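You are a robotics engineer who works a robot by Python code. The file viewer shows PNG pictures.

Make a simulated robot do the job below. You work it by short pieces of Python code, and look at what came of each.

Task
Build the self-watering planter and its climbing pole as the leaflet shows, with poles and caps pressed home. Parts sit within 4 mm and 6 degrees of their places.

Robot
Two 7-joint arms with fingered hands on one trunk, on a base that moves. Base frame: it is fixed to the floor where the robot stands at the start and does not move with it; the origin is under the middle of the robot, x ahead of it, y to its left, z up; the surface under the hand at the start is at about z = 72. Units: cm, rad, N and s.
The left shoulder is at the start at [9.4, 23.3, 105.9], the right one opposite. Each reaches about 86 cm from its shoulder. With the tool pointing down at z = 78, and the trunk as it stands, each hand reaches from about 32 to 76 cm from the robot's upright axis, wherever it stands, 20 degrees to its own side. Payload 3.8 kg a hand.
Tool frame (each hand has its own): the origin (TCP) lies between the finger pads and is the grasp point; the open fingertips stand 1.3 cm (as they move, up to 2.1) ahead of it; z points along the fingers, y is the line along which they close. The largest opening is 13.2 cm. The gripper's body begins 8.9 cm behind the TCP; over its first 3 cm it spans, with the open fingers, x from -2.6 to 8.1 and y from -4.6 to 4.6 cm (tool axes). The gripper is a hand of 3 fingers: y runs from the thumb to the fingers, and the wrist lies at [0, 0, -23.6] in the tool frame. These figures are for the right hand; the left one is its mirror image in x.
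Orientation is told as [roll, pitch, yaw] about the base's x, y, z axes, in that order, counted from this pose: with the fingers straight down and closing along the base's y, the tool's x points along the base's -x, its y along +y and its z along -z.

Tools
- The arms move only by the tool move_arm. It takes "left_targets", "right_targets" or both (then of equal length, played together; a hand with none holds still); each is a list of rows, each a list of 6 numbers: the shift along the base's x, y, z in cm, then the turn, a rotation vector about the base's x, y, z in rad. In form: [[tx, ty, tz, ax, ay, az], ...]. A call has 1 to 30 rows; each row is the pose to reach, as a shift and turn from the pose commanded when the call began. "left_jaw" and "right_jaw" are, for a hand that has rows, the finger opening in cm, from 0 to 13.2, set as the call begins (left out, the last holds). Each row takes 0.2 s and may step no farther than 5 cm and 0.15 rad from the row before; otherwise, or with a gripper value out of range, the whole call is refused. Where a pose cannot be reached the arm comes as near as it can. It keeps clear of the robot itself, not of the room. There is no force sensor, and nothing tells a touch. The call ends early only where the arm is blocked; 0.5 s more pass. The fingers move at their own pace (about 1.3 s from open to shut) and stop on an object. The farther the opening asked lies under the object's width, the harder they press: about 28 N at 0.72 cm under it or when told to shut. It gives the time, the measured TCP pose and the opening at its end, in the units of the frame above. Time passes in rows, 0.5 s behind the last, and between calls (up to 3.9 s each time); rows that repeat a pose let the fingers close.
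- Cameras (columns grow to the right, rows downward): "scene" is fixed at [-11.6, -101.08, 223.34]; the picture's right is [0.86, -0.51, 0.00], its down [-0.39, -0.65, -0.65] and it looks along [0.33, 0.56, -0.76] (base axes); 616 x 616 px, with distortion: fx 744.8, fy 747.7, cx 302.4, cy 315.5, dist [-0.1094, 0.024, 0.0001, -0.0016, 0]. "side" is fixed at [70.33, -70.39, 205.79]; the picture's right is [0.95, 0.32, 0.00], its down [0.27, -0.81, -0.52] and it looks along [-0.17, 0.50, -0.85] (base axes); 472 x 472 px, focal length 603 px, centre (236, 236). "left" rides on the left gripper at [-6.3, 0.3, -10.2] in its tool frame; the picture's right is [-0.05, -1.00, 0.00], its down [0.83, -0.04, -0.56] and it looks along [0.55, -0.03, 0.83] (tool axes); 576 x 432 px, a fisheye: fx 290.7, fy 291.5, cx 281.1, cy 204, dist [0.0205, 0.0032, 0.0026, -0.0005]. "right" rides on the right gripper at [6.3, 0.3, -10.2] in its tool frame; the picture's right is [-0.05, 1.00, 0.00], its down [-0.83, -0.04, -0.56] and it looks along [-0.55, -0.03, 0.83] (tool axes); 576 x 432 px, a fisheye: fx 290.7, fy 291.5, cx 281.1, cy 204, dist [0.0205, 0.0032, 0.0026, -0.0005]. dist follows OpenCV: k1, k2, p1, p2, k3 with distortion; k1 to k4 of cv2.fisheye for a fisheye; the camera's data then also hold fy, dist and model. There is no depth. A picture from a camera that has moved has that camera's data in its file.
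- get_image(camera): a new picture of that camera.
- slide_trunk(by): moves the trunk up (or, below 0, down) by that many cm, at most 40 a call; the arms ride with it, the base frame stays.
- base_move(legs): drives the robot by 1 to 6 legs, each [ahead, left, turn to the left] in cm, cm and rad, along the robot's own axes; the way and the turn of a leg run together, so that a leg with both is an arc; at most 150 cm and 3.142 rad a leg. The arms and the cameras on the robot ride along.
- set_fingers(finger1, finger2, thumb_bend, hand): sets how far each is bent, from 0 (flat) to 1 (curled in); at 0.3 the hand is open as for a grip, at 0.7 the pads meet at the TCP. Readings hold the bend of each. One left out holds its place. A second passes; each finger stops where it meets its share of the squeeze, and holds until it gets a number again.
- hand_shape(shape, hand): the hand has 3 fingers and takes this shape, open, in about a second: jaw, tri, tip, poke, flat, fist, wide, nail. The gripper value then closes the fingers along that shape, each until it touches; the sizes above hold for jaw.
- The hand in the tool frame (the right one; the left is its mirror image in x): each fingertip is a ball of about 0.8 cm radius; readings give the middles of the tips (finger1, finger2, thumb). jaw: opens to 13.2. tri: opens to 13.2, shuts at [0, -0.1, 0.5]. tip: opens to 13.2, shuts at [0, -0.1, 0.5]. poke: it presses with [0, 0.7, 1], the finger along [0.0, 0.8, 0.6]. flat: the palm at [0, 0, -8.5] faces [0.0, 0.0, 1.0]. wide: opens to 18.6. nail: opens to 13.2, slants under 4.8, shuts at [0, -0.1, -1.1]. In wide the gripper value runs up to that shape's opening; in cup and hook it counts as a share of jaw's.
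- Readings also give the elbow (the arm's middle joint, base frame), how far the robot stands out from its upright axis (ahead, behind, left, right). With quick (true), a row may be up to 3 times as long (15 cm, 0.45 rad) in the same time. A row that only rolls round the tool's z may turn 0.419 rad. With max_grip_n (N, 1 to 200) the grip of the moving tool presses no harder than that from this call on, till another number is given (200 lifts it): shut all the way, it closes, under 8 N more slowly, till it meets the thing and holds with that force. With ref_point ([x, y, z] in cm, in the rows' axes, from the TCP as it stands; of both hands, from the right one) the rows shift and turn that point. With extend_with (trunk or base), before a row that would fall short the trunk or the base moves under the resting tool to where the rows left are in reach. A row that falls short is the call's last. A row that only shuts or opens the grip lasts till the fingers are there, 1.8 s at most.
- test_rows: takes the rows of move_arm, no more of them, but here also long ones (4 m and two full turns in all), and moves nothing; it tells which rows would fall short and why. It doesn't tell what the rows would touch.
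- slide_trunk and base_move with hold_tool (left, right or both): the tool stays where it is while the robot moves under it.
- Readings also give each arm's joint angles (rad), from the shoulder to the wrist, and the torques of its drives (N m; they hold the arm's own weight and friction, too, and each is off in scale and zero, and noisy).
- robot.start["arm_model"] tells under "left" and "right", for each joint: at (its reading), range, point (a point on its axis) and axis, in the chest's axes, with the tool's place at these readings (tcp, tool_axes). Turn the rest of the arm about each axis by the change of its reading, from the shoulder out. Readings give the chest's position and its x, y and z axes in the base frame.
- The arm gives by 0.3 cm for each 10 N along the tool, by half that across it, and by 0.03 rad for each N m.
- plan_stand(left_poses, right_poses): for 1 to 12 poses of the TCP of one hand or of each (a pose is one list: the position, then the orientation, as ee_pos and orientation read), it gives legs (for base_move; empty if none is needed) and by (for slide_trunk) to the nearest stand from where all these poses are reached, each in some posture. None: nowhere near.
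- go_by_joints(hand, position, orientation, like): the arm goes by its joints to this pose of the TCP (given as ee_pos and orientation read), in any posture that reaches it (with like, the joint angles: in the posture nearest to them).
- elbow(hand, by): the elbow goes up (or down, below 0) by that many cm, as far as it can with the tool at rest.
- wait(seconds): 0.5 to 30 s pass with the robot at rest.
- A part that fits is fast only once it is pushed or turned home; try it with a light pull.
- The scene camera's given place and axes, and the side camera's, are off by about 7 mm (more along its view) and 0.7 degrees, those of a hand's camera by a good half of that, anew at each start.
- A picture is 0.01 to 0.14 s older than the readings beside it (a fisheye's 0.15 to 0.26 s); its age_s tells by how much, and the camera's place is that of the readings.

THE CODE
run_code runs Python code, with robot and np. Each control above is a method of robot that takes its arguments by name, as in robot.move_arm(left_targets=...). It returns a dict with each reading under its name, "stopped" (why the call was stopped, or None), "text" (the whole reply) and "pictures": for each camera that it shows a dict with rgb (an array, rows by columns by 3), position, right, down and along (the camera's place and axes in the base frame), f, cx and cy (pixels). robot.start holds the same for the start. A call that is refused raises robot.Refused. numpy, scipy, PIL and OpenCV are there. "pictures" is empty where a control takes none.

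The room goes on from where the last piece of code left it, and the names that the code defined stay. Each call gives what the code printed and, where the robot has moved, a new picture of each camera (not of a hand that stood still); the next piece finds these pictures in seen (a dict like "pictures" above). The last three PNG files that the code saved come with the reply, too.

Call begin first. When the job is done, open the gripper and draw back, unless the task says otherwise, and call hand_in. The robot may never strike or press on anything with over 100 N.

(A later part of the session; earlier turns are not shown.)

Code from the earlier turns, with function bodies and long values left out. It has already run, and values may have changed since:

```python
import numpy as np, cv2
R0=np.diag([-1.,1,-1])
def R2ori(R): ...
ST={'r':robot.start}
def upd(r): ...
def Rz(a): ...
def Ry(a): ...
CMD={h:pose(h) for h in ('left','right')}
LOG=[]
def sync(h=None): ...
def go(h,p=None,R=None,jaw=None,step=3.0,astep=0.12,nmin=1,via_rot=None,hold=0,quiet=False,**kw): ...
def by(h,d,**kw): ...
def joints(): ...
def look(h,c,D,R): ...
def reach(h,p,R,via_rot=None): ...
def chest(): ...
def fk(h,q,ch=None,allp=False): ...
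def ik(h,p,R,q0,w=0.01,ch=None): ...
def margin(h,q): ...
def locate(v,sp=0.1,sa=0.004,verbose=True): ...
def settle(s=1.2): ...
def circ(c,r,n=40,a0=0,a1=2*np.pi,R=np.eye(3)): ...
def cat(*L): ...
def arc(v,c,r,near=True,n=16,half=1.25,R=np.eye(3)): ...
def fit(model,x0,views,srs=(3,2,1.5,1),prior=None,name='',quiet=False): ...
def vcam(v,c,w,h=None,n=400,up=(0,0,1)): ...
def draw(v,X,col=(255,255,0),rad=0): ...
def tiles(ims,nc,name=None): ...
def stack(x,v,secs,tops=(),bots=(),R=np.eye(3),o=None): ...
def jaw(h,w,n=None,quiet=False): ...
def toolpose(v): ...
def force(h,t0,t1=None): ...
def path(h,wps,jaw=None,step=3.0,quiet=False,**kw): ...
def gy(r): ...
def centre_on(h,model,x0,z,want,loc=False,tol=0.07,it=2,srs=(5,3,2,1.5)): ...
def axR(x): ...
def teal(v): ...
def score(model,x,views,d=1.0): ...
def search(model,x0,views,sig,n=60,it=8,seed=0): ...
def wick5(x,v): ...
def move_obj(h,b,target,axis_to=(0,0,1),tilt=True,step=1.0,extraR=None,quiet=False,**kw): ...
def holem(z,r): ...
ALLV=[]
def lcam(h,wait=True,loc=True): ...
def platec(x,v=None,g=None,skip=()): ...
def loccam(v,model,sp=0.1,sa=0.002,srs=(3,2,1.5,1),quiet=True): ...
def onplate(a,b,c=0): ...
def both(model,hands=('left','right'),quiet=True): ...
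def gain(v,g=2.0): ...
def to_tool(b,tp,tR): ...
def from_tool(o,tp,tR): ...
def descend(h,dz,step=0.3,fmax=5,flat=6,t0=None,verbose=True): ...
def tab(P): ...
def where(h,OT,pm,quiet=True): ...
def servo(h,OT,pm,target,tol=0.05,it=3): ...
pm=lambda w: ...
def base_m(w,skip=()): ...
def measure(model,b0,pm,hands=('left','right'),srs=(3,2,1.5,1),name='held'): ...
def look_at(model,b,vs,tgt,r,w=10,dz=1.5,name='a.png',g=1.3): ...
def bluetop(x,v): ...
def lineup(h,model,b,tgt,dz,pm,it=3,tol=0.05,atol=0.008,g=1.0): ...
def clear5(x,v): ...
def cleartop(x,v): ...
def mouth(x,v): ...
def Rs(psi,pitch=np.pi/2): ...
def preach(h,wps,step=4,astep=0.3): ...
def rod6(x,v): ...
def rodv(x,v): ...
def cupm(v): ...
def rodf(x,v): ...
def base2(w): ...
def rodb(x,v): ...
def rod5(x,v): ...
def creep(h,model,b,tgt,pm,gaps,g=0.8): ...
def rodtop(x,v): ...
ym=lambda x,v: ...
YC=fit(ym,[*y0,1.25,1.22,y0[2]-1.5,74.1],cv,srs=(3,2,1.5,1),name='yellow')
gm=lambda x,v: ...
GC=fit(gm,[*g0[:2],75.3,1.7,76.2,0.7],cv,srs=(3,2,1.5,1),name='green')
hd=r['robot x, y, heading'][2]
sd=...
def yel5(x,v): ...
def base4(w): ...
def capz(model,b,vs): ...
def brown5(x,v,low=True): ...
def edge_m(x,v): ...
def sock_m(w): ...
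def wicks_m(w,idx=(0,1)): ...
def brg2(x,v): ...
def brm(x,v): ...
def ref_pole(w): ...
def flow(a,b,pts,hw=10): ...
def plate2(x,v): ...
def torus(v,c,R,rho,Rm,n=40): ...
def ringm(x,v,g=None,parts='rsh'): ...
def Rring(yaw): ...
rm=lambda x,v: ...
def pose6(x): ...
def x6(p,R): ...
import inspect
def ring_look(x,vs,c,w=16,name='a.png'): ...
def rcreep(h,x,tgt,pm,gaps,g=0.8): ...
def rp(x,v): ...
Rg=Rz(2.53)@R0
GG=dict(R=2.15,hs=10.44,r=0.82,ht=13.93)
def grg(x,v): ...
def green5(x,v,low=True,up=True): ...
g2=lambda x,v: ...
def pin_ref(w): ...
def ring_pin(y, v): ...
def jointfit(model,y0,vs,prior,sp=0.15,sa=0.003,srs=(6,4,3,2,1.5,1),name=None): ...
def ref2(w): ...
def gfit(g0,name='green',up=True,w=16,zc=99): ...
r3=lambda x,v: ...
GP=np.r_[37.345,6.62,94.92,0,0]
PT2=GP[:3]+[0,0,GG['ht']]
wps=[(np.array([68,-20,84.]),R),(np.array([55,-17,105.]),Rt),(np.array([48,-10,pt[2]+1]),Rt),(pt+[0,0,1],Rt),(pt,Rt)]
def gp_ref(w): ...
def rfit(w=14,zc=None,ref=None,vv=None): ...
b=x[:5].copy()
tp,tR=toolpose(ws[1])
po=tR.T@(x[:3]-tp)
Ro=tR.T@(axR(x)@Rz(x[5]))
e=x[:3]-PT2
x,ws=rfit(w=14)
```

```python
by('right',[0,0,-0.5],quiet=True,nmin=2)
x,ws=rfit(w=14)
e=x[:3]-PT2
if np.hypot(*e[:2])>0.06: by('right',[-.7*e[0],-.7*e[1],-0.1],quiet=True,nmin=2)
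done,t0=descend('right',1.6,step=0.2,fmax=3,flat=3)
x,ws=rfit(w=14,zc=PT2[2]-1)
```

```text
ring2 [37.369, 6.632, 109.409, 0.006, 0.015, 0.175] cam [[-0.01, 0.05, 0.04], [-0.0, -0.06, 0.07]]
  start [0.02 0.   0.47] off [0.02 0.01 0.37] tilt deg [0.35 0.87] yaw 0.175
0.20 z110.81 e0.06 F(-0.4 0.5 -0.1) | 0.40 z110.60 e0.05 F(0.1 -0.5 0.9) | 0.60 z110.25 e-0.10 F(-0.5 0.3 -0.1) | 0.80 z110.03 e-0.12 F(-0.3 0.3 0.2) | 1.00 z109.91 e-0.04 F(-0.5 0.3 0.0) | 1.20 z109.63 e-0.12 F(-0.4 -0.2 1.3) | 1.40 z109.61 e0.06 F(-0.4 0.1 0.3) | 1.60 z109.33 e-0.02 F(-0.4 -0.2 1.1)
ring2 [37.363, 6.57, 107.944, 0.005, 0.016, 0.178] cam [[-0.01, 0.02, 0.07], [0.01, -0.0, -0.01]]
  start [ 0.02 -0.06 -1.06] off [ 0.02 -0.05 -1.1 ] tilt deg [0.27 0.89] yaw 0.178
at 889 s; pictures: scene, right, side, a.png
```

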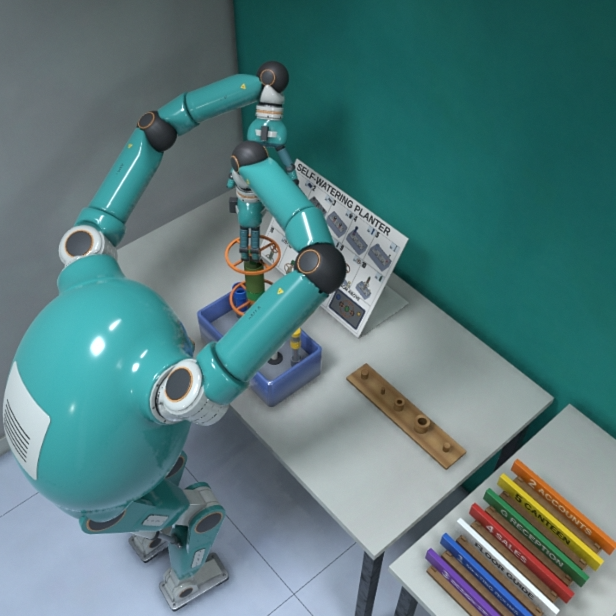

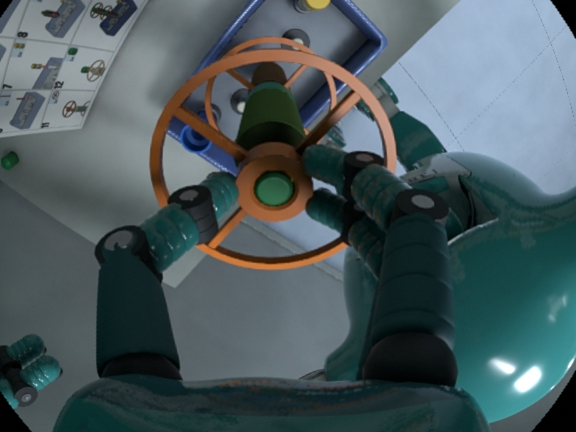

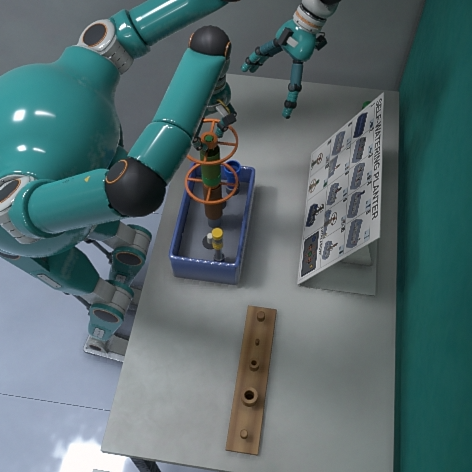

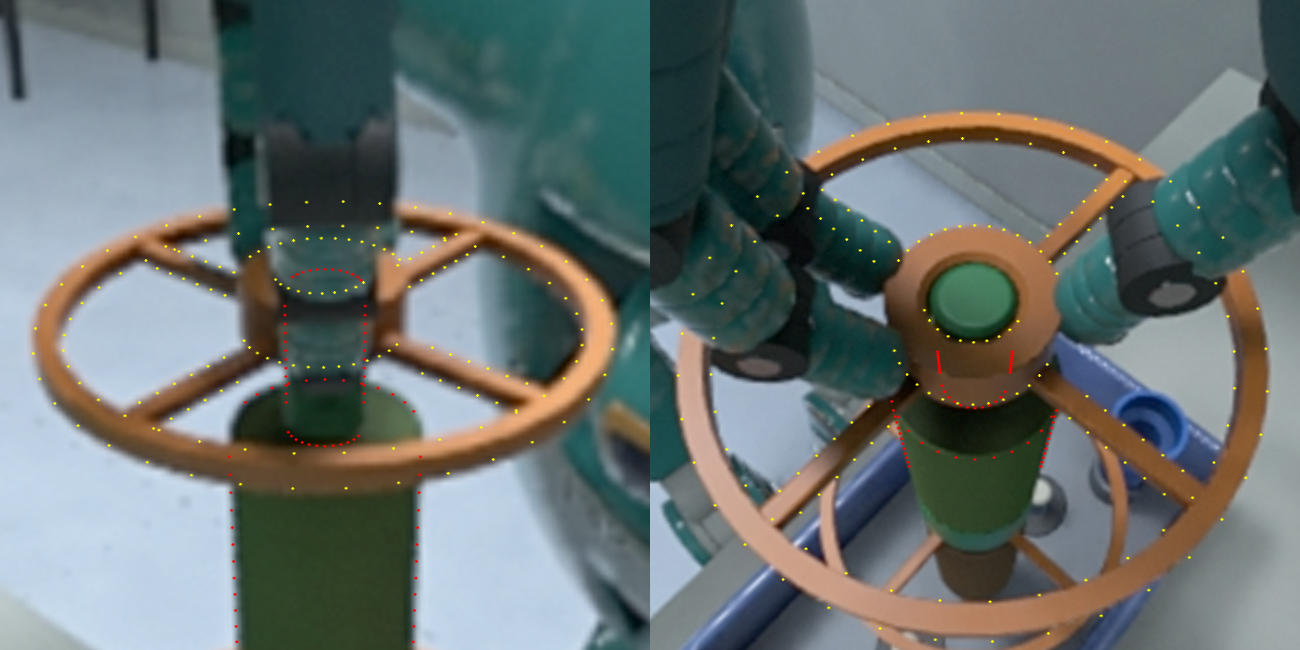

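```python
done,t0=descend('right',2.1,step=0.3,fmax=3,flat=3,t0=t0)
done,t0=descend('right',0.6,step=0.15,fmax=2.5,flat=3,t0=t0)
x,ws=rfit(w=14,zc=PT2[2]-2.5)
```

```text
0.30 z108.93 e-0.12 F(-0.3 0.2 0.1) | 0.60 z108.78 e0.03 F(-0.3 0.3 -0.3) | 0.90 z108.36 e-0.09 F(0.3 0.2 -0.4) | 1.20 z108.11 e-0.04 F(-0.1 0.2 0.3) | 1.50 z107.85 e0.00 F(-1.2 1.0 0.2) | 1.80 z107.58 e0.03 F(-0.2 -0.0 0.6) | 2.10 z107.26 e0.01 F(0.1 -0.2 0.3)
0.15 z106.98 e-0.12 F(0.2 0.4 0.9) | 0.30 z106.95 e0.00 F(0.3 0.1 2.3) | 0.45 z106.93 e0.13 F(0.6 -0.3 6.8) | STOP
ring2 [37.355, 6.577, 105.691, -0.007, -0.002, 0.189] cam [[-0.01, 0.13, 0.12], [-0.02, -0.15, 0.11]]
  start [-0.06  0.04 -3.24] off [ 0.01 -0.04 -3.35] tilt deg [-0.41 -0.11] yaw 0.189
at 898 s; pictures: scene, right, side, a.png
```

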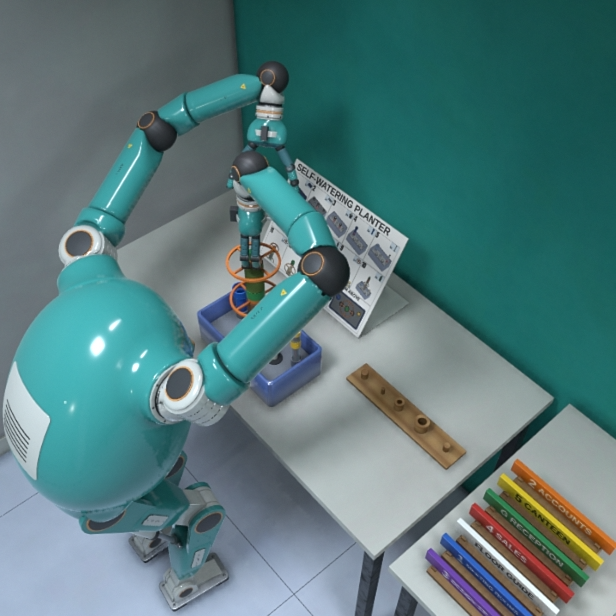

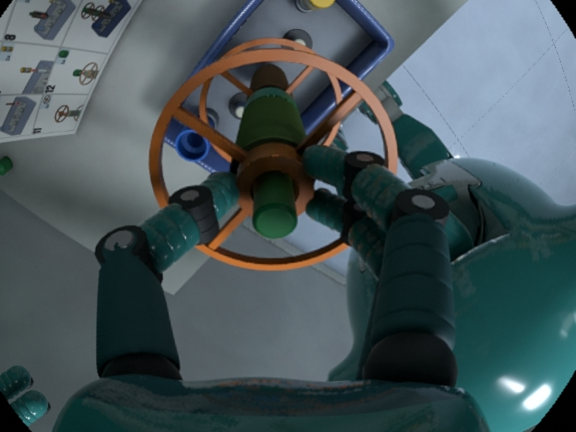

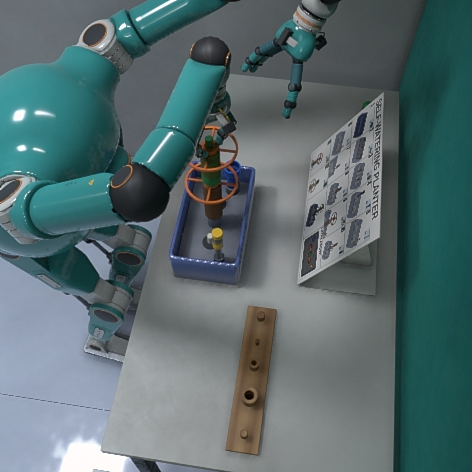

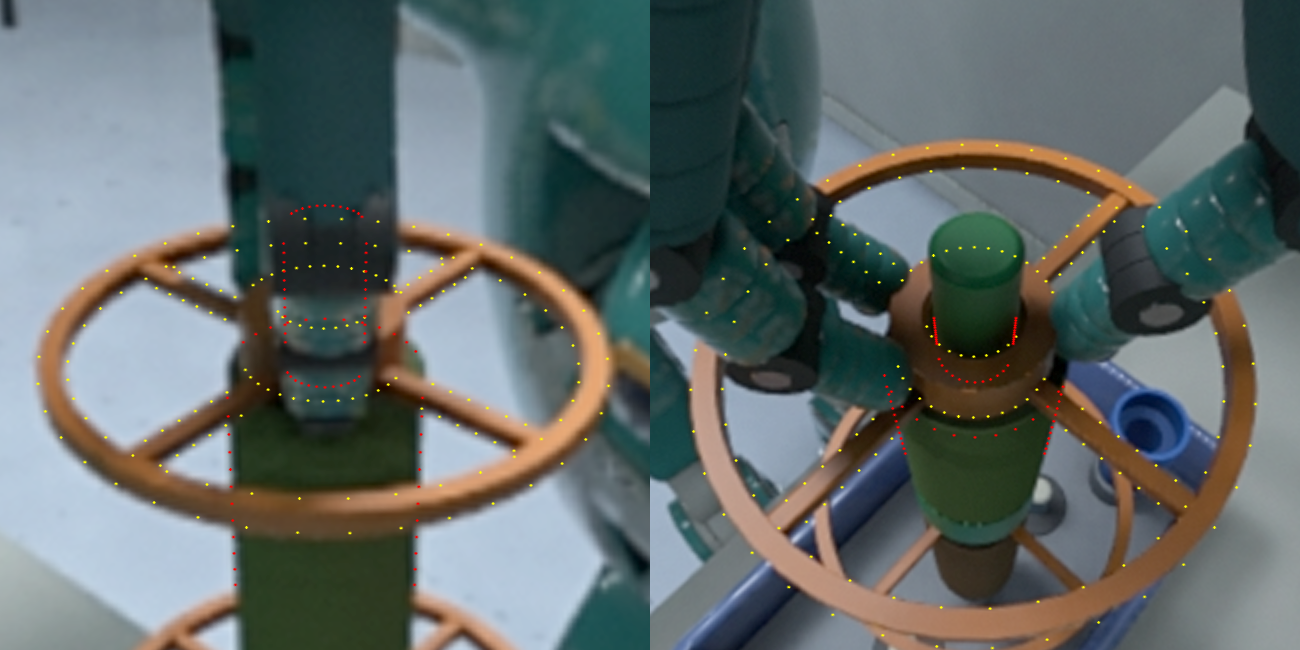

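```python
by('right',[0,0,0.2],quiet=True,nmin=2); print(force('right',t0))
jaw('right',4.8); by('right',[0,0,2.0],step=0.7,quiet=True); jaw('right',7); by('right',[0,0,4.5],step=2,quiet=True)
settle(); vv=[lcam(h,False,False) for h in ('left','right')]
def top_ref(w):
    g=GG; return stack(GP,w,[(3,g['hs']-2.5,g['R']),(g['hs']+1.7,g['ht']-.3,g['r'])],[(g['ht']-.05,g['r']-.05)],[],o=GP[:3])
vv=[jointfit(lambda y,v:top_ref(v),[0.],[v],[1.],srs=(8,5,3,2,1.5),name='cam')[1][0] for v in vv]
R2X,ws,cs=jointfit(lambda x,v: cat(ringm(x,v),top_ref(v)),np.r_[GP[:2],105.5,0,0,0.18],vv,[.15,.15,.2,.03,.03,.05],srs=(5,3,2,1.5,1),name='ring2')
tiles([draw(draw(gain(vcam(v,PT2-[0,0,2.5],14,14,650),1.3),ringm(R2X,v)[0]),top_ref(v)[0],(255,0,0)) for v in ws],2,'a.png')
```

```text
[ 0.68 -0.11  0.85]
right gap 4.78 tips [[1.16, 3.13, 0.5], [-1.25, 3.27, 0.46], [0.04, -3.32, 0.41]] bend [0.55, 0.56, 0.55]
right gap 6.84 tips [[1.17, 4.32, 0.48], [-1.26, 4.36, 0.46], [0.03, -4.35, 0.42]] bend [0.49, 0.49, 0.49]
cam [0.0] cam [[-0.03, 0.07, -0.03]]
cam [0.0] cam [[0.08, -0.16, 0.09]]
ring2 [37.394, 6.538, 105.511, -0.006, 0.005, 0.183] cam [[-0.0, 0.01, 0.13], [0.0, -0.01, 0.07]]
at 904 s; pictures: scene, right, side, a.png
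```

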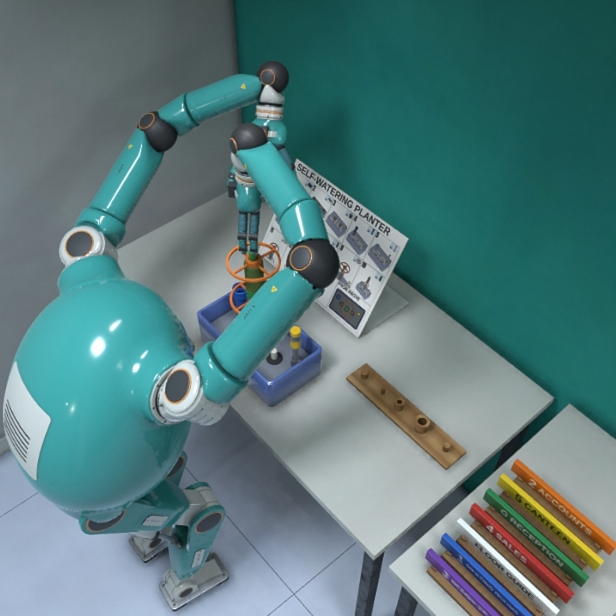

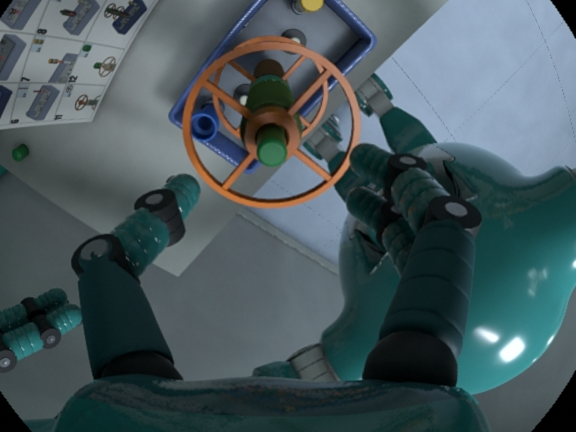

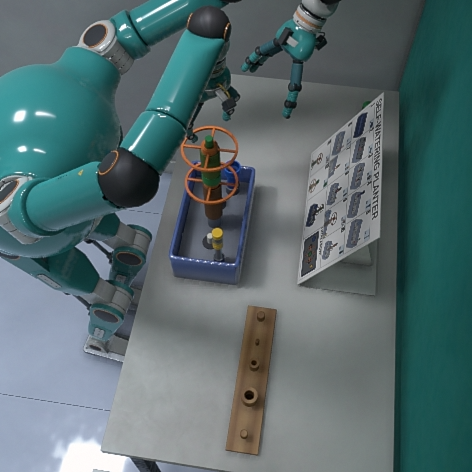

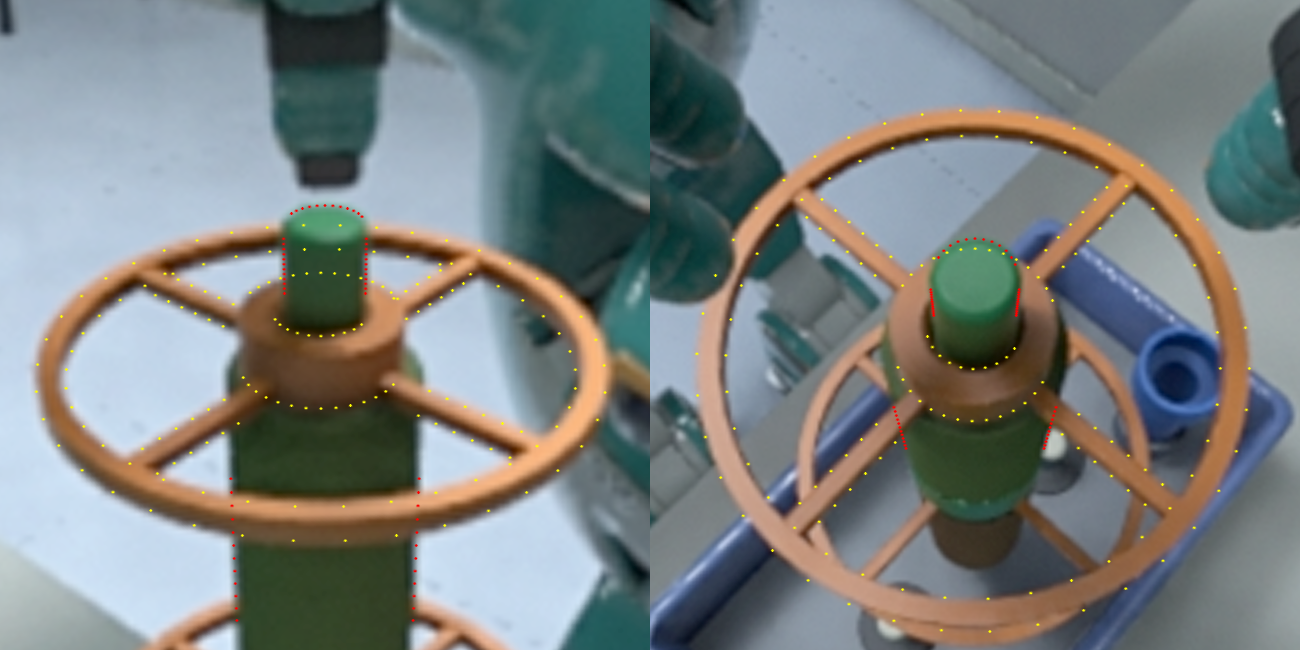

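```python
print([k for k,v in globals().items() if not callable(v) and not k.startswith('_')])
print(GC)
L=[v for v in ALLV if v['hand']=='left' and v['position'][1]>45]
for v in L: 
    tp,tR=toolpose(v); print(np.round(tp,1),np.round(R2ori(tR),2))
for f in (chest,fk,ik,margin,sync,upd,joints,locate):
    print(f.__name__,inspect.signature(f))
```

```text
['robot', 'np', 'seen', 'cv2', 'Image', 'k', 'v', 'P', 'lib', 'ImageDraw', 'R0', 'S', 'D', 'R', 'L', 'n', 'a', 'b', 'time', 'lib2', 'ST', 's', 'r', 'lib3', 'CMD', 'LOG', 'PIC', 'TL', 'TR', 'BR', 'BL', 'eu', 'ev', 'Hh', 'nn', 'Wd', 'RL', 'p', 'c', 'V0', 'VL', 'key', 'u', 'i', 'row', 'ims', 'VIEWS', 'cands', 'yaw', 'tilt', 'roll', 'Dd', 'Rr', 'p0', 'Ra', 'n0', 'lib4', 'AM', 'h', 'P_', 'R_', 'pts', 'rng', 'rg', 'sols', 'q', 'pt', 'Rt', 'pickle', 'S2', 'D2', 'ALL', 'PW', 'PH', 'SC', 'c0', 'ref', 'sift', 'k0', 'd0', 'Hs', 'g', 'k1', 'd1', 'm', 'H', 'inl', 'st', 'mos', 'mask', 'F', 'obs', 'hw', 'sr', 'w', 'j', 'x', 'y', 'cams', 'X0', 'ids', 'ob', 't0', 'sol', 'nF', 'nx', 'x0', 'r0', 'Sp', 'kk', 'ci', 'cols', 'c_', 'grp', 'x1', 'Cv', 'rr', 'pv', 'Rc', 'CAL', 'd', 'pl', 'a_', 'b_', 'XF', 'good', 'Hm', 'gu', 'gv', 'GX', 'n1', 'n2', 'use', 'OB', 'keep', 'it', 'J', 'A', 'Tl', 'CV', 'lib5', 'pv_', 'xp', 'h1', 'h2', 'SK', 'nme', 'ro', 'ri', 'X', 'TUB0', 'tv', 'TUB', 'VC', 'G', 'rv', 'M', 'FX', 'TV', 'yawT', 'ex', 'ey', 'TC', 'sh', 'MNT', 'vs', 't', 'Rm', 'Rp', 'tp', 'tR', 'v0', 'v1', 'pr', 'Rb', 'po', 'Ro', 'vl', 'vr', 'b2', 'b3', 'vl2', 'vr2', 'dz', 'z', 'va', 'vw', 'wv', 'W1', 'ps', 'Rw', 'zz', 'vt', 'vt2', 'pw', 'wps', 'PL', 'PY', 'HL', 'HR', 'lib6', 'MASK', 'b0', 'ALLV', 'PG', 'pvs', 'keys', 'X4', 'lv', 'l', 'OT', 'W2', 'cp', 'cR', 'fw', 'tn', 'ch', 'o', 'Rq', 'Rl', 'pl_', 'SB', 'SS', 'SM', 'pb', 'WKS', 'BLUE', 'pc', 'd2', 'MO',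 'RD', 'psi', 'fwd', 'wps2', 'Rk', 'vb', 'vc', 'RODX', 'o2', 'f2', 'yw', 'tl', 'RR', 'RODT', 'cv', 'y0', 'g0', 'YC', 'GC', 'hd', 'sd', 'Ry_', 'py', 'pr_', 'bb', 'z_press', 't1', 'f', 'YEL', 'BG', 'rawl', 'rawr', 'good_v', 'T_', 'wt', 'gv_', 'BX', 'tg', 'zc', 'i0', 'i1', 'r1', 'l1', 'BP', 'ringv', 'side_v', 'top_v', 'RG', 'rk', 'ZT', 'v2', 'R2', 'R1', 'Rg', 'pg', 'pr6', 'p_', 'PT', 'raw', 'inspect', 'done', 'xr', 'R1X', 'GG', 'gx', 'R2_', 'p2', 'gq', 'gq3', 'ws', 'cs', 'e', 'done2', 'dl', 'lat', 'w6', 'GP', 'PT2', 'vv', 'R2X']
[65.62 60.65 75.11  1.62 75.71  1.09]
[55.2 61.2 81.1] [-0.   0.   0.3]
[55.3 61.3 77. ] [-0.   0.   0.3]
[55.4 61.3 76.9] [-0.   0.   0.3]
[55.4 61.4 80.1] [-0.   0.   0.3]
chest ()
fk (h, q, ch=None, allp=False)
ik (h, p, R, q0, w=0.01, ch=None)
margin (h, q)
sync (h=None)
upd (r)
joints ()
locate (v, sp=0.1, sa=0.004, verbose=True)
at 904 s; pictures: none, as the robot has not moved
```

```python
print(type(LOG),len(LOG)); print(YC,hd,sd)
e0=LOG[-1]; print(type(e0), e0.keys() if hasattr(e0,'keys') else e0)
last=None
for r in LOG:
    if hasattr(r,'keys') and 'robot x, y, heading' in r:
        b=np.array(r['robot x, y, heading'])
        if last is None or np.abs(b-last)[:2].max()>1 or abs(b[2]-last[2])>0.03:
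            print(r['t'],b,r['trunk travel left (down, up)'],'L',r['left_ee_pos'],'R',r['right_ee_pos'],'elb',r['left_elbow']); last=b
```

```text
<class 'list'> 0
[55.18 61.42 77.66  1.17  1.19 76.35 74.35] 0.116 18
Traceback (most recent call last):
  File "code161", line 3, in <module>
    e0=LOG[-1]; print(type(e0), e0.keys() if hasattr(e0,'keys') else e0)
       ~~~^^^^
IndexError: list index out of range
at 904 s; pictures: none, as the robot has not moved
```

```python
bx,by_,bh=ST['r']['robot x, y, heading']; B0=np.array([bx,by_,0])
def equiv(p,R,side,turn,ahead=0):
    B1=B0+Rz(bh)@np.array([ahead,side,0]); return B0+Rz(-turn)@(np.array(p)-B1),Rz(-turn)@R
ql=np.array(ST['r']['left_joint angles'])
o=fk('left',ql,allp=True); print([np.round(a,1) for a in o] if isinstance(o,tuple) else o)
for side,turn in ((14,-0.35),(16,-0.35),(18,-0.35),(16,-0.45),(18,-0.25)):
    for yaw in (1.75,1.2,-1.39):
        p,R=equiv([65.62,60.65,74.0],Rz(yaw)@R0,side,turn)
        print(side,turn,yaw,preach('left',[(p+[-8,0,25],R),(p+[0,0,10],R),(p,R)]))
```

```text
[array([ 46.7,  18.2, 115.4]), array([[-0.6, -0.8, -0.3],
       [-0.6,  0.7, -0.4],
       [ 0.5,  0. , -0.9]]), array([[  3.9,  18. , 106.8],
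       [  6. ,  24.2, 109.1],
       [ 13. ,  29.6, 112.9],
       [ 30.9,  39.9, 122.5],
       [ 39.4,  37.7, 127.2],
       [ 54.8,  27.5, 135.5],
       [ 52.9,  25.3, 130.8]])]
14 -0.35 1.75 True
14 -0.35 1.2 True
14 -0.35 -1.39 True
16 -0.35 1.75 True
16 -0.35 1.2 True
16 -0.35 -1.39 True
18 -0.35 1.75 True
18 -0.35 1.2 True
18 -0.35 -1.39 True
16 -0.45 1.75 True
16 -0.45 1.2 True
16 -0.45 -1.39 True
18 -0.25 1.75 True
18 -0.25 1.2 True
18 -0.25 -1.39 True
at 904 s; pictures: scene, side
```

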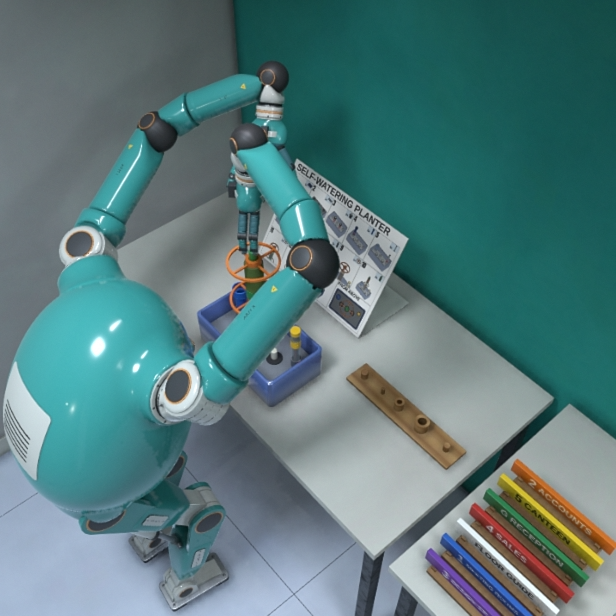

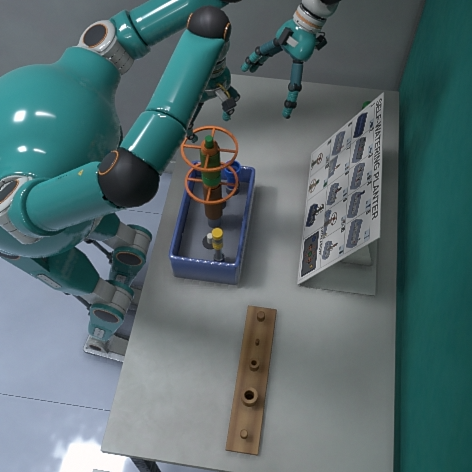

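```python
path('right',[(np.array([42,-15,115.]),Rg),(np.array([38,-38,108.]),Rg)])
Rpk=Rz(1.9)@R0
print(preach('left',[(np.array([54,35,110.]),Rpk)]))
path('left',[(np.array([54,35,110.]),Rpk)])
r=ST['r']; print(r['left_elbow'],r['right_elbow'],r['stands out'],r['left_joint angles'])
```

```text
right at [ 37.97 -37.84 107.85] err [-0.03  0.16 -0.15] aerr [-0.1 -0.  -0.1] gap 6.84 t 907.7
True
left at [ 54.1   35.12 110.14] err [0.1  0.12 0.14] aerr [-0.1 -0.2  0.1] gap 13.18 t 910.2
[26.96, 43.56, 124.25] [16.17, -53.02, 117.92] [66.3, 28.0, 47.4, 61.7] [2.449, 1.19, -1.569, 1.155, -1.192, 1.866, 0.733]
at 910 s; pictures: scene, right, left, side
```

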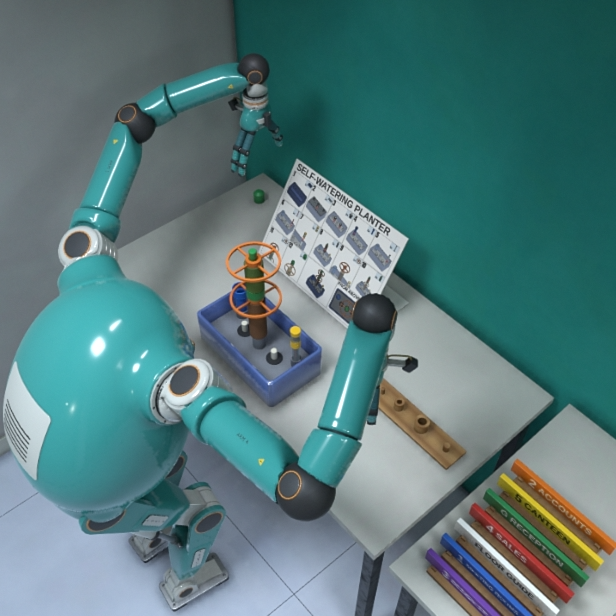

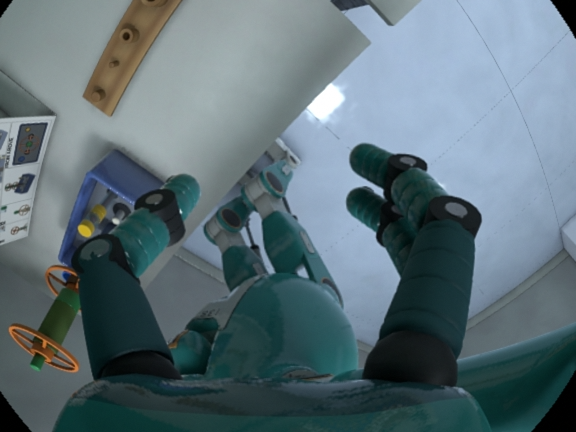

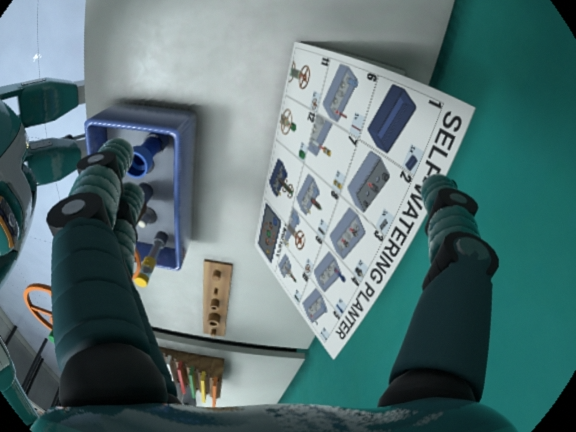

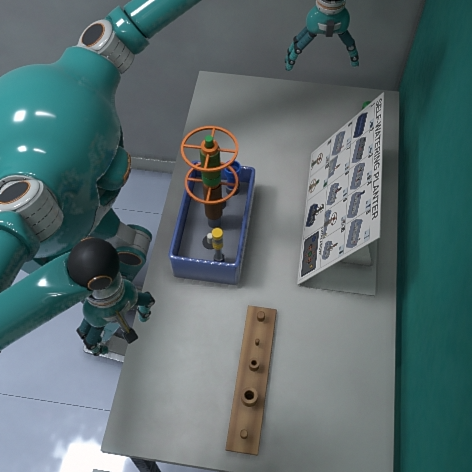

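```python
r=upd(robot.base_move(legs=[[0,16,0],[0,0,-0.35]])) or ST['r']; sync()
r=ST['r']; print(r['stopped'],r['robot x, y, heading'],r['left_ee_pos'],r['left_orientation'],r['left_elbow'],r['right_ee_pos'])
Rc_=Rz(1.75)@R0
wps=[(np.array([62,50,106.]),Rc_),(np.array([65.6,60.6,92.]),Rc_),(np.array([65.6,60.6,82.]),Rc_)]
print(preach('left',wps+[(np.array([65.6,60.6,73.8]),Rc_)]))
```

```text
None [-2.03, 16.41, -0.232] [60.95, 30.92, 110.28] [0.001, 0.005, 1.559] [38.16, 48.21, 123.86] [21.08, -32.39, 107.97]
True
at 913 s; pictures: scene, right, left, side
```

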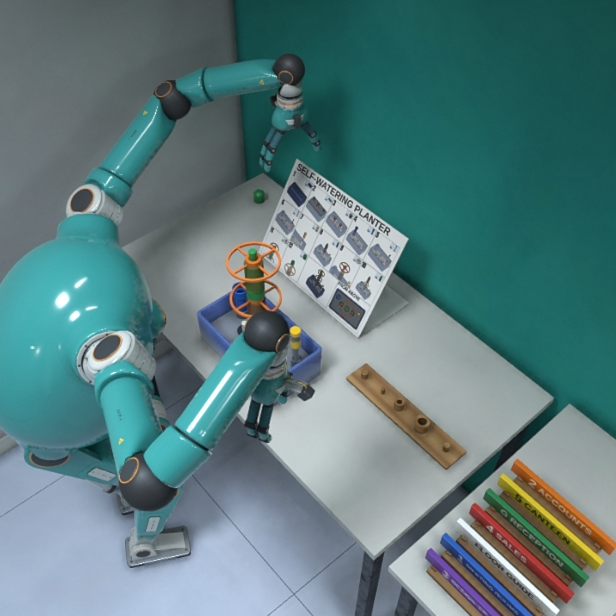

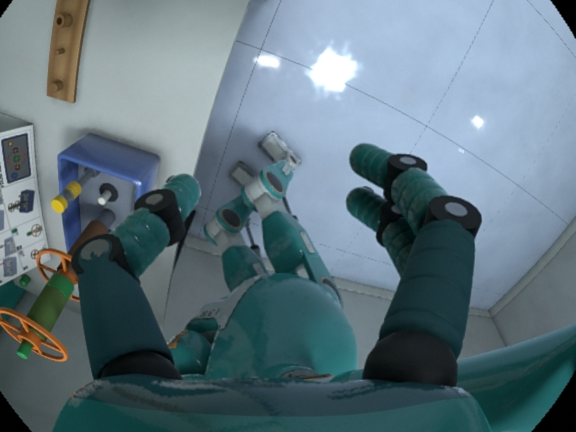

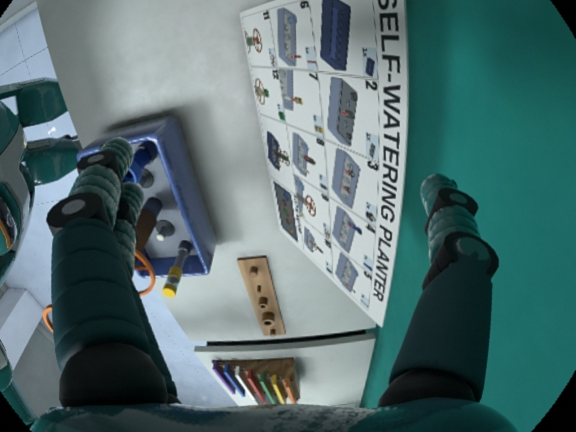

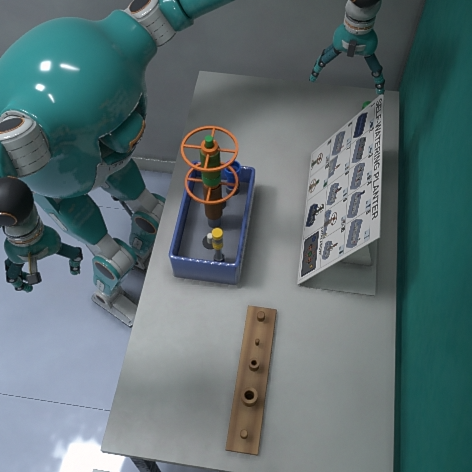

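```python
path('left',wps,jaw=6.0)
v=lcam('left',True,False); capv=[v]
print(ST['r']['left_elbow'],ST['r']['left_joint angles'])
tiles([draw(gain(vcam(v,np.array([65.6,60.65,74]),9,9,700),1.5),gm(GC,v)[0])],1,'a.png')
```

```text
left at [65.54 60.82 81.81] err [-0.06  0.22 -0.19] aerr [ 0.1  0.  -0.1] gap 5.95 t 917.4
[36.54, 58.19, 111.78] [1.785, 1.442, -1.681, 0.869, -1.162, 1.325, 0.175]
at 919 s; pictures: scene, left, side, a.png
```

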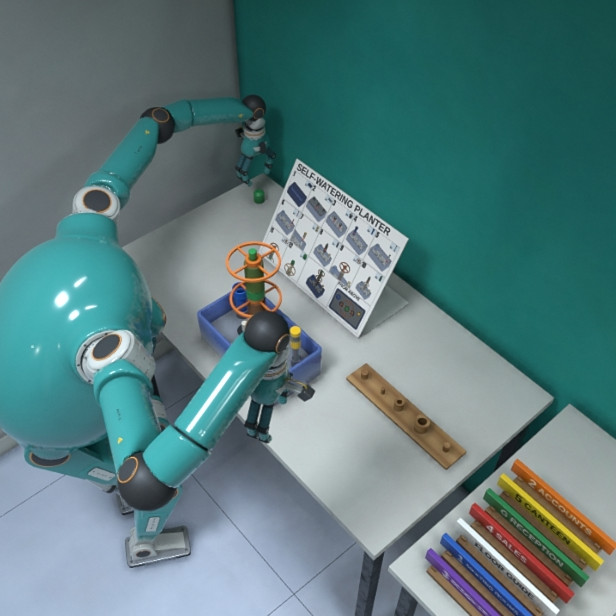

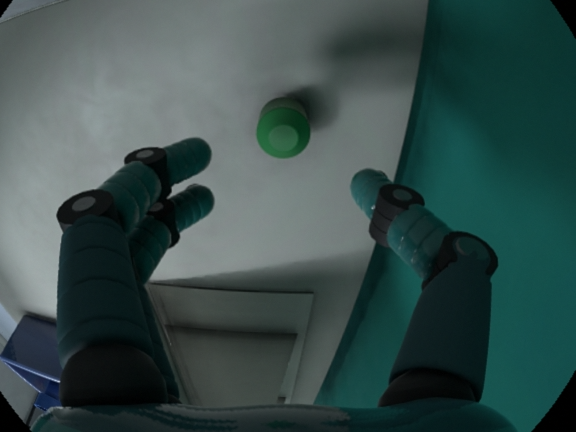

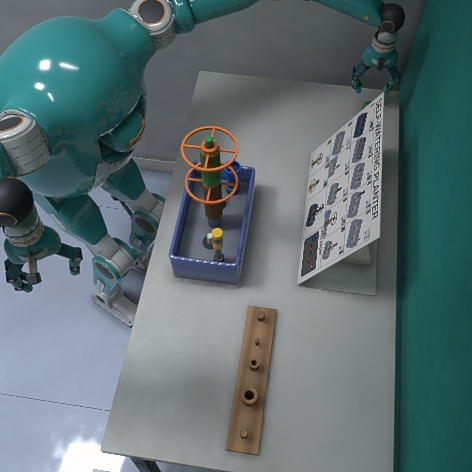

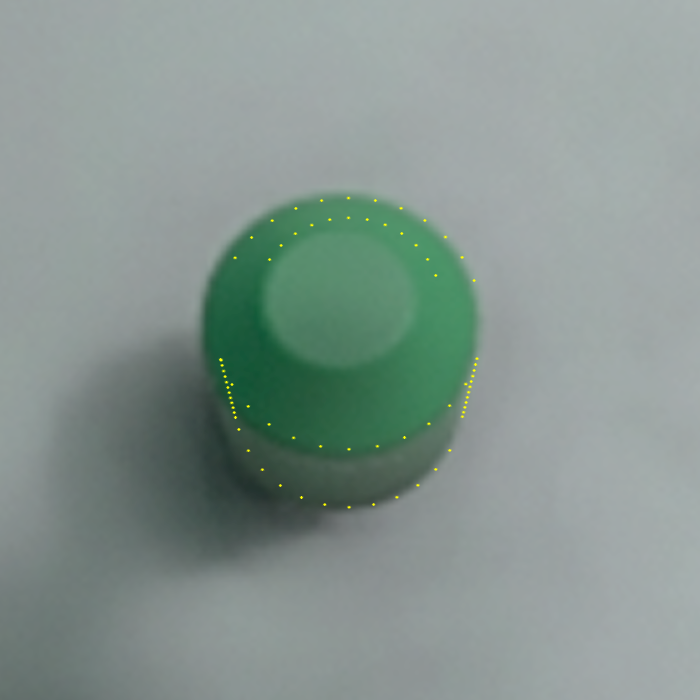

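```python
Rt_=Rz(1.75)@Ry(0.5)@R0
c=np.array([65.6,60.65,74.]); p=look('left',c,19,Rt_); print(p, tab(p), reach('left',p,Rt_))
Rt2=Rz(0.6)@R0; print(reach('left',np.array([65.6,60.6,80]),Rt2))
go('left',np.array([65.65,60.6,78.5]),Rc_,quiet=True); capv.append(lcam('left',True,False))
def capg(x,v): # x: x,y,z0,R,h,r,H
    return cat(stack(x,v,[(0.1,x[4]-.1,x[3])],[(x[4],x[3])],[(0.02,x[3]-.02),(x[4],x[3])],o=np.array(x[:3])),circ(np.array(x[:3])+[0,0,x[6]],x[5],20))
cq=fit(capg,np.r_[65.68,60.6,72.15,1.68,2.9,0.9,3.5],capv,srs=(6,4,3,2,1.5),prior=[.5,.5,.05,.2,.5,.2,.5],name='cap')
tiles([draw(gain(vcam(v,c,8,8,600),1.6),capg(cq,v)[0]) for v in capv],2,'a.png')
```

```text
NOT REACHED [64.2 66.8 76.9] left hand would fall short: row 2 (row 2: the arm is stretched; short by 3.1 cm and 0.192 rad; no clear posture reaches the last pose from here; it does with the base 7.1 cm ahead and 7.1 to the left; it does with the tool turned by [0.087, -0.454, 0.244] rad about the base axes; with extend_with the robot looks for a place from which the rows are in reach)
[64.21 66.81 76.9 ] [75.08 54.31 76.9 ] False
True
cap [65.968, 59.738, 68.718, 1.983, 3.588, 1.151, 5.119] inl 0.46 med 0.36
at 921 s; pictures: scene, left, side, a.png
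```

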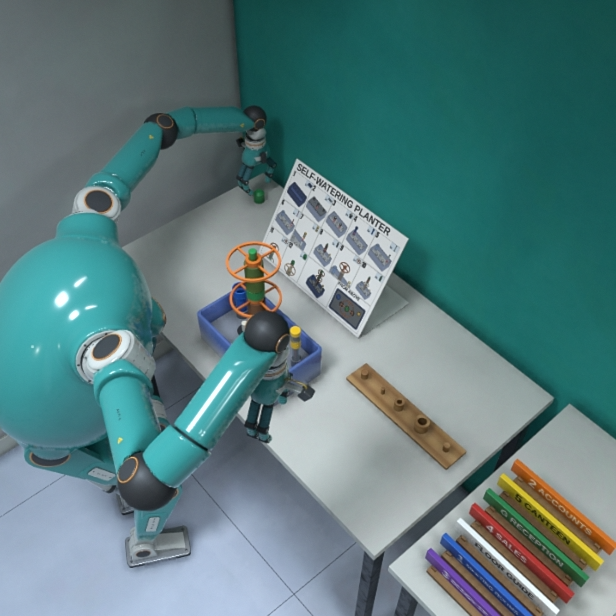

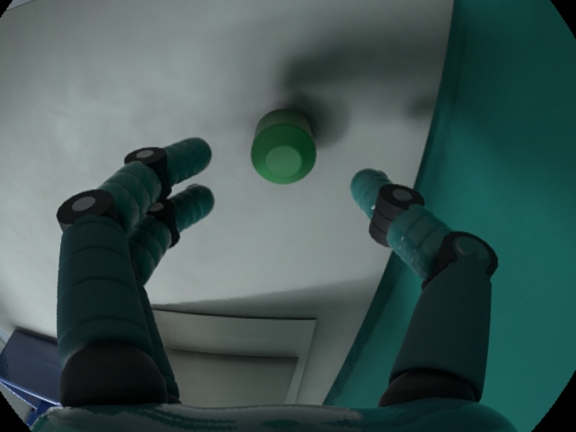

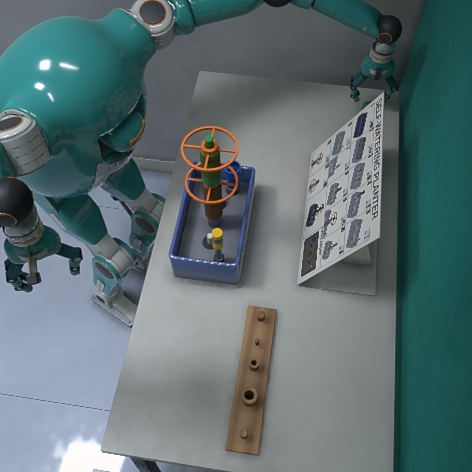

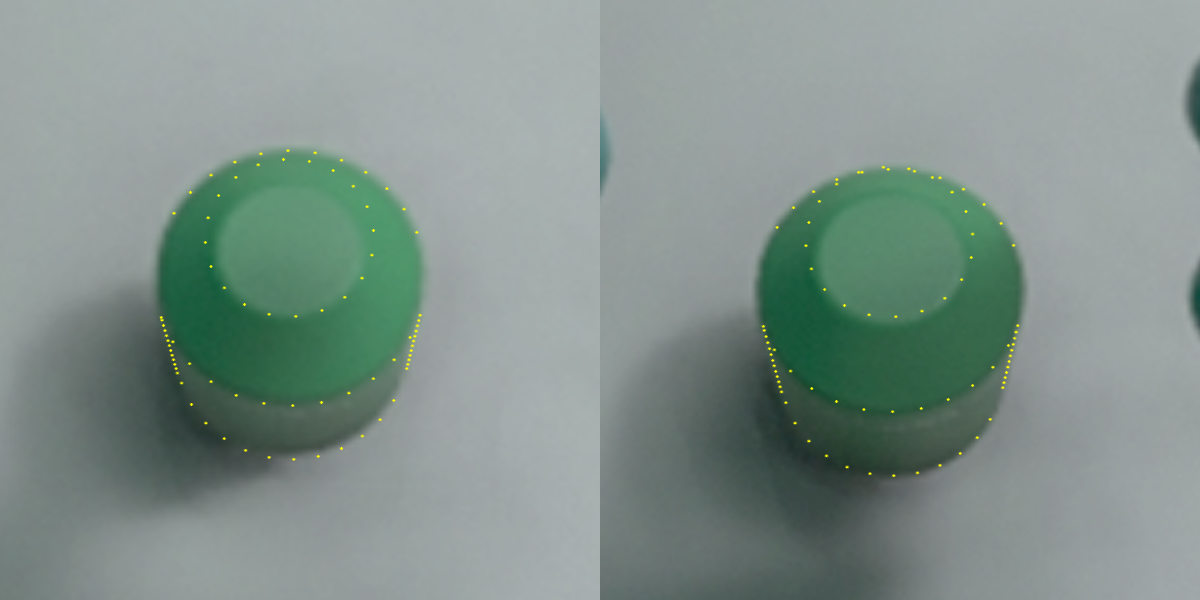

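```python
for p in (np.array([58.5,59.3,79.]),np.array([60.5,66.5,77.5])):
    if reach('left',p,Rc_):
        go('left',p,Rc_,quiet=True); capv.append(lcam('left',True,False))
cq,ws,cs=jointfit(capg,np.r_[65.68,60.6,72.15,1.68,2.9,0.9,3.6],capv,[.5,.5,.05,.2,.5,.2,.5],sp=0.08,sa=0.002,srs=(6,4,3,2,1.5),name='cap')
tiles([draw(gain(vcam(v,c,7,7,450),1.6),capg(cq,v)[0]) for v in ws],4,'a.png')
```

```text
cap [65.636, 60.832, 72.131, 1.667, 3.0, 0.865, 3.822] cam [[-0.04, -0.11, 0.01], [-0.03, 0.11, -0.02], [0.06, 0.01, -0.04], [0.01, 0.02, 0.02]]
at 926 s; pictures: scene, left, side, a.png
```

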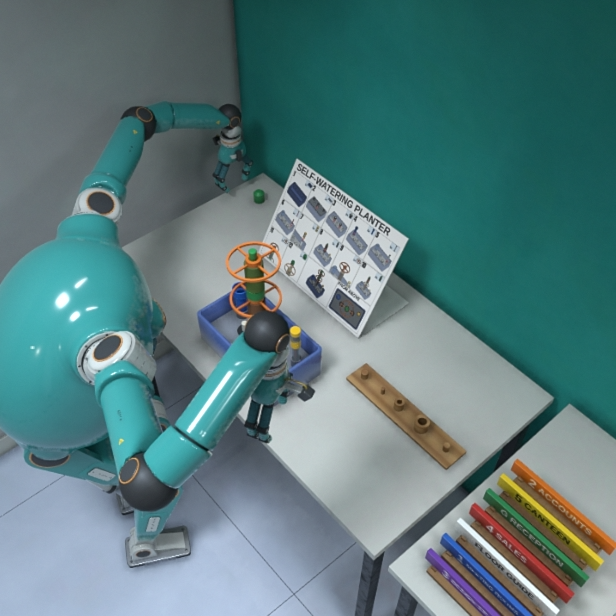

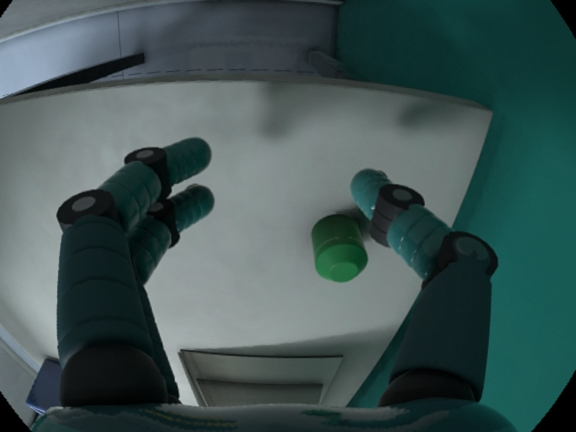

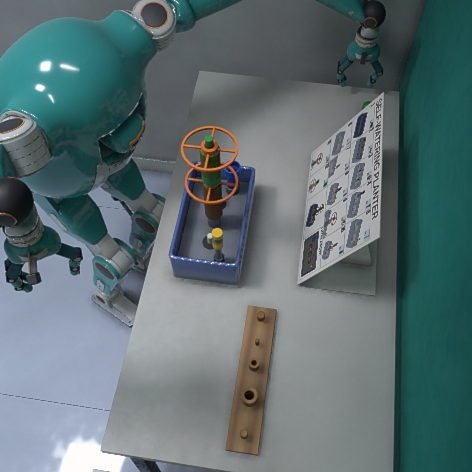

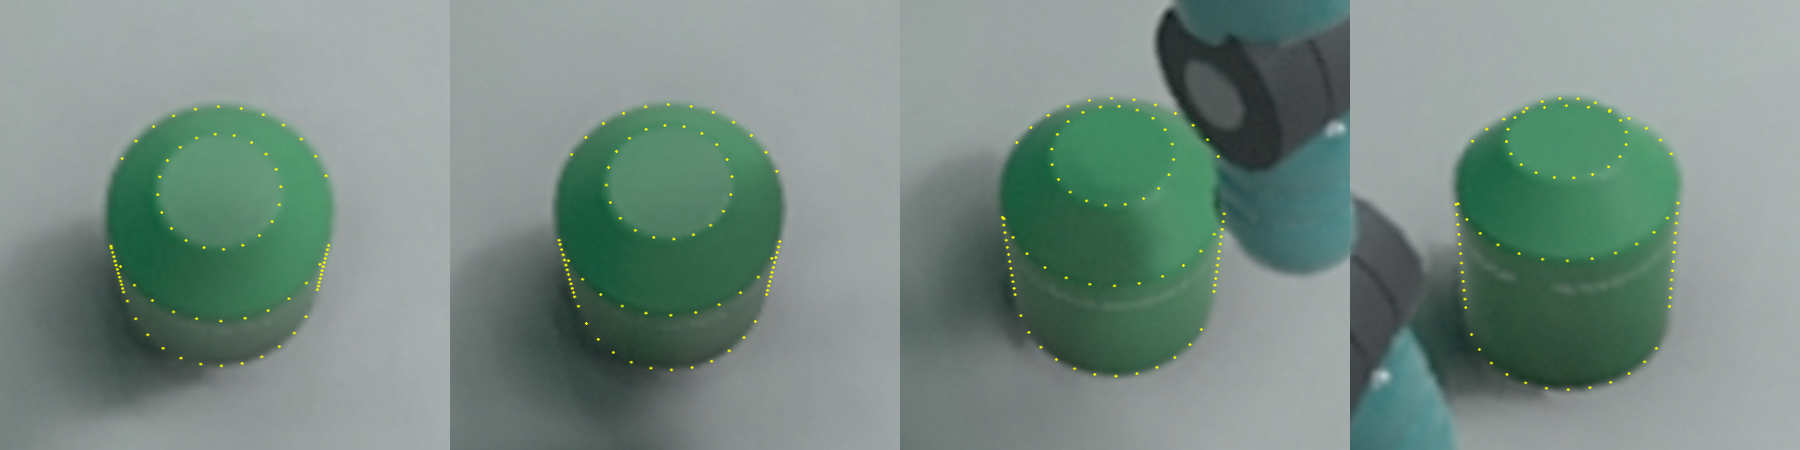

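```python
CG=dict(R=1.667,h=3.0,r=0.865,H=3.82)
def cap5(x,v,top=True):
    g=CG; Rm=axR(x); o=np.array(x[:3]); P=lambda z:o+Rm@np.array([0,0,z])
    L=[stack(x,v,[(0.1,g['h']-.1,g['R'])],[(g['h'],g['R'])] if top else [],[(0.02,g['R']-.02)]+([(g['h'],g['R'])] if top else []),R=Rm,o=o)]
    if top: L+=[arc(v,P(g['H']),g['r'],True,10,R=Rm),arc(v,P(g['H']),g['r'],False,10,R=Rm)]
    return cat(*L)
c2=lambda x,v: cap5(np.r_[x[:2],72.13,0,0],v)
path('left',[(np.array([60.5,66.5,80.]),Rc_),(np.array([65.64,60.8,80.]),Rc_),(np.array([65.64,60.8,77.3]),Rc_)],step=2,quiet=True)
v,w=centre_on('left',c2,cq[:2],73.9,np.array([0,gy(1.667)]),srs=(6,4,3,2,1.5),it=1)
by('left',[0,0,74.35-CMD['left'][0][2]],step=1.0,quiet=True)
v,w=centre_on('left',c2,w,73.9,np.array([0,gy(1.667)]),srs=(6,4,3,2,1.5),it=2)
tiles([draw(gain(vcam(v,np.r_[w[:2],74],10,10,700),1.6),c2(w,v)[0])],1,'a.png')
```

```text
obj [65.71 60.75] in tool [ 0.07 -0.06  3.  ] tool z 76.9
obj [65.57 60.86] in tool [0.01 0.14 3.13] tool z 77.03
obj [65.63 60.86] in tool [0.09 0.29 0.23] tool z 74.13
obj [65.55 60.88] in tool [-0.02  0.08  0.2 ] tool z 74.1
at 935 s; pictures: scene, left, side, a.png
```

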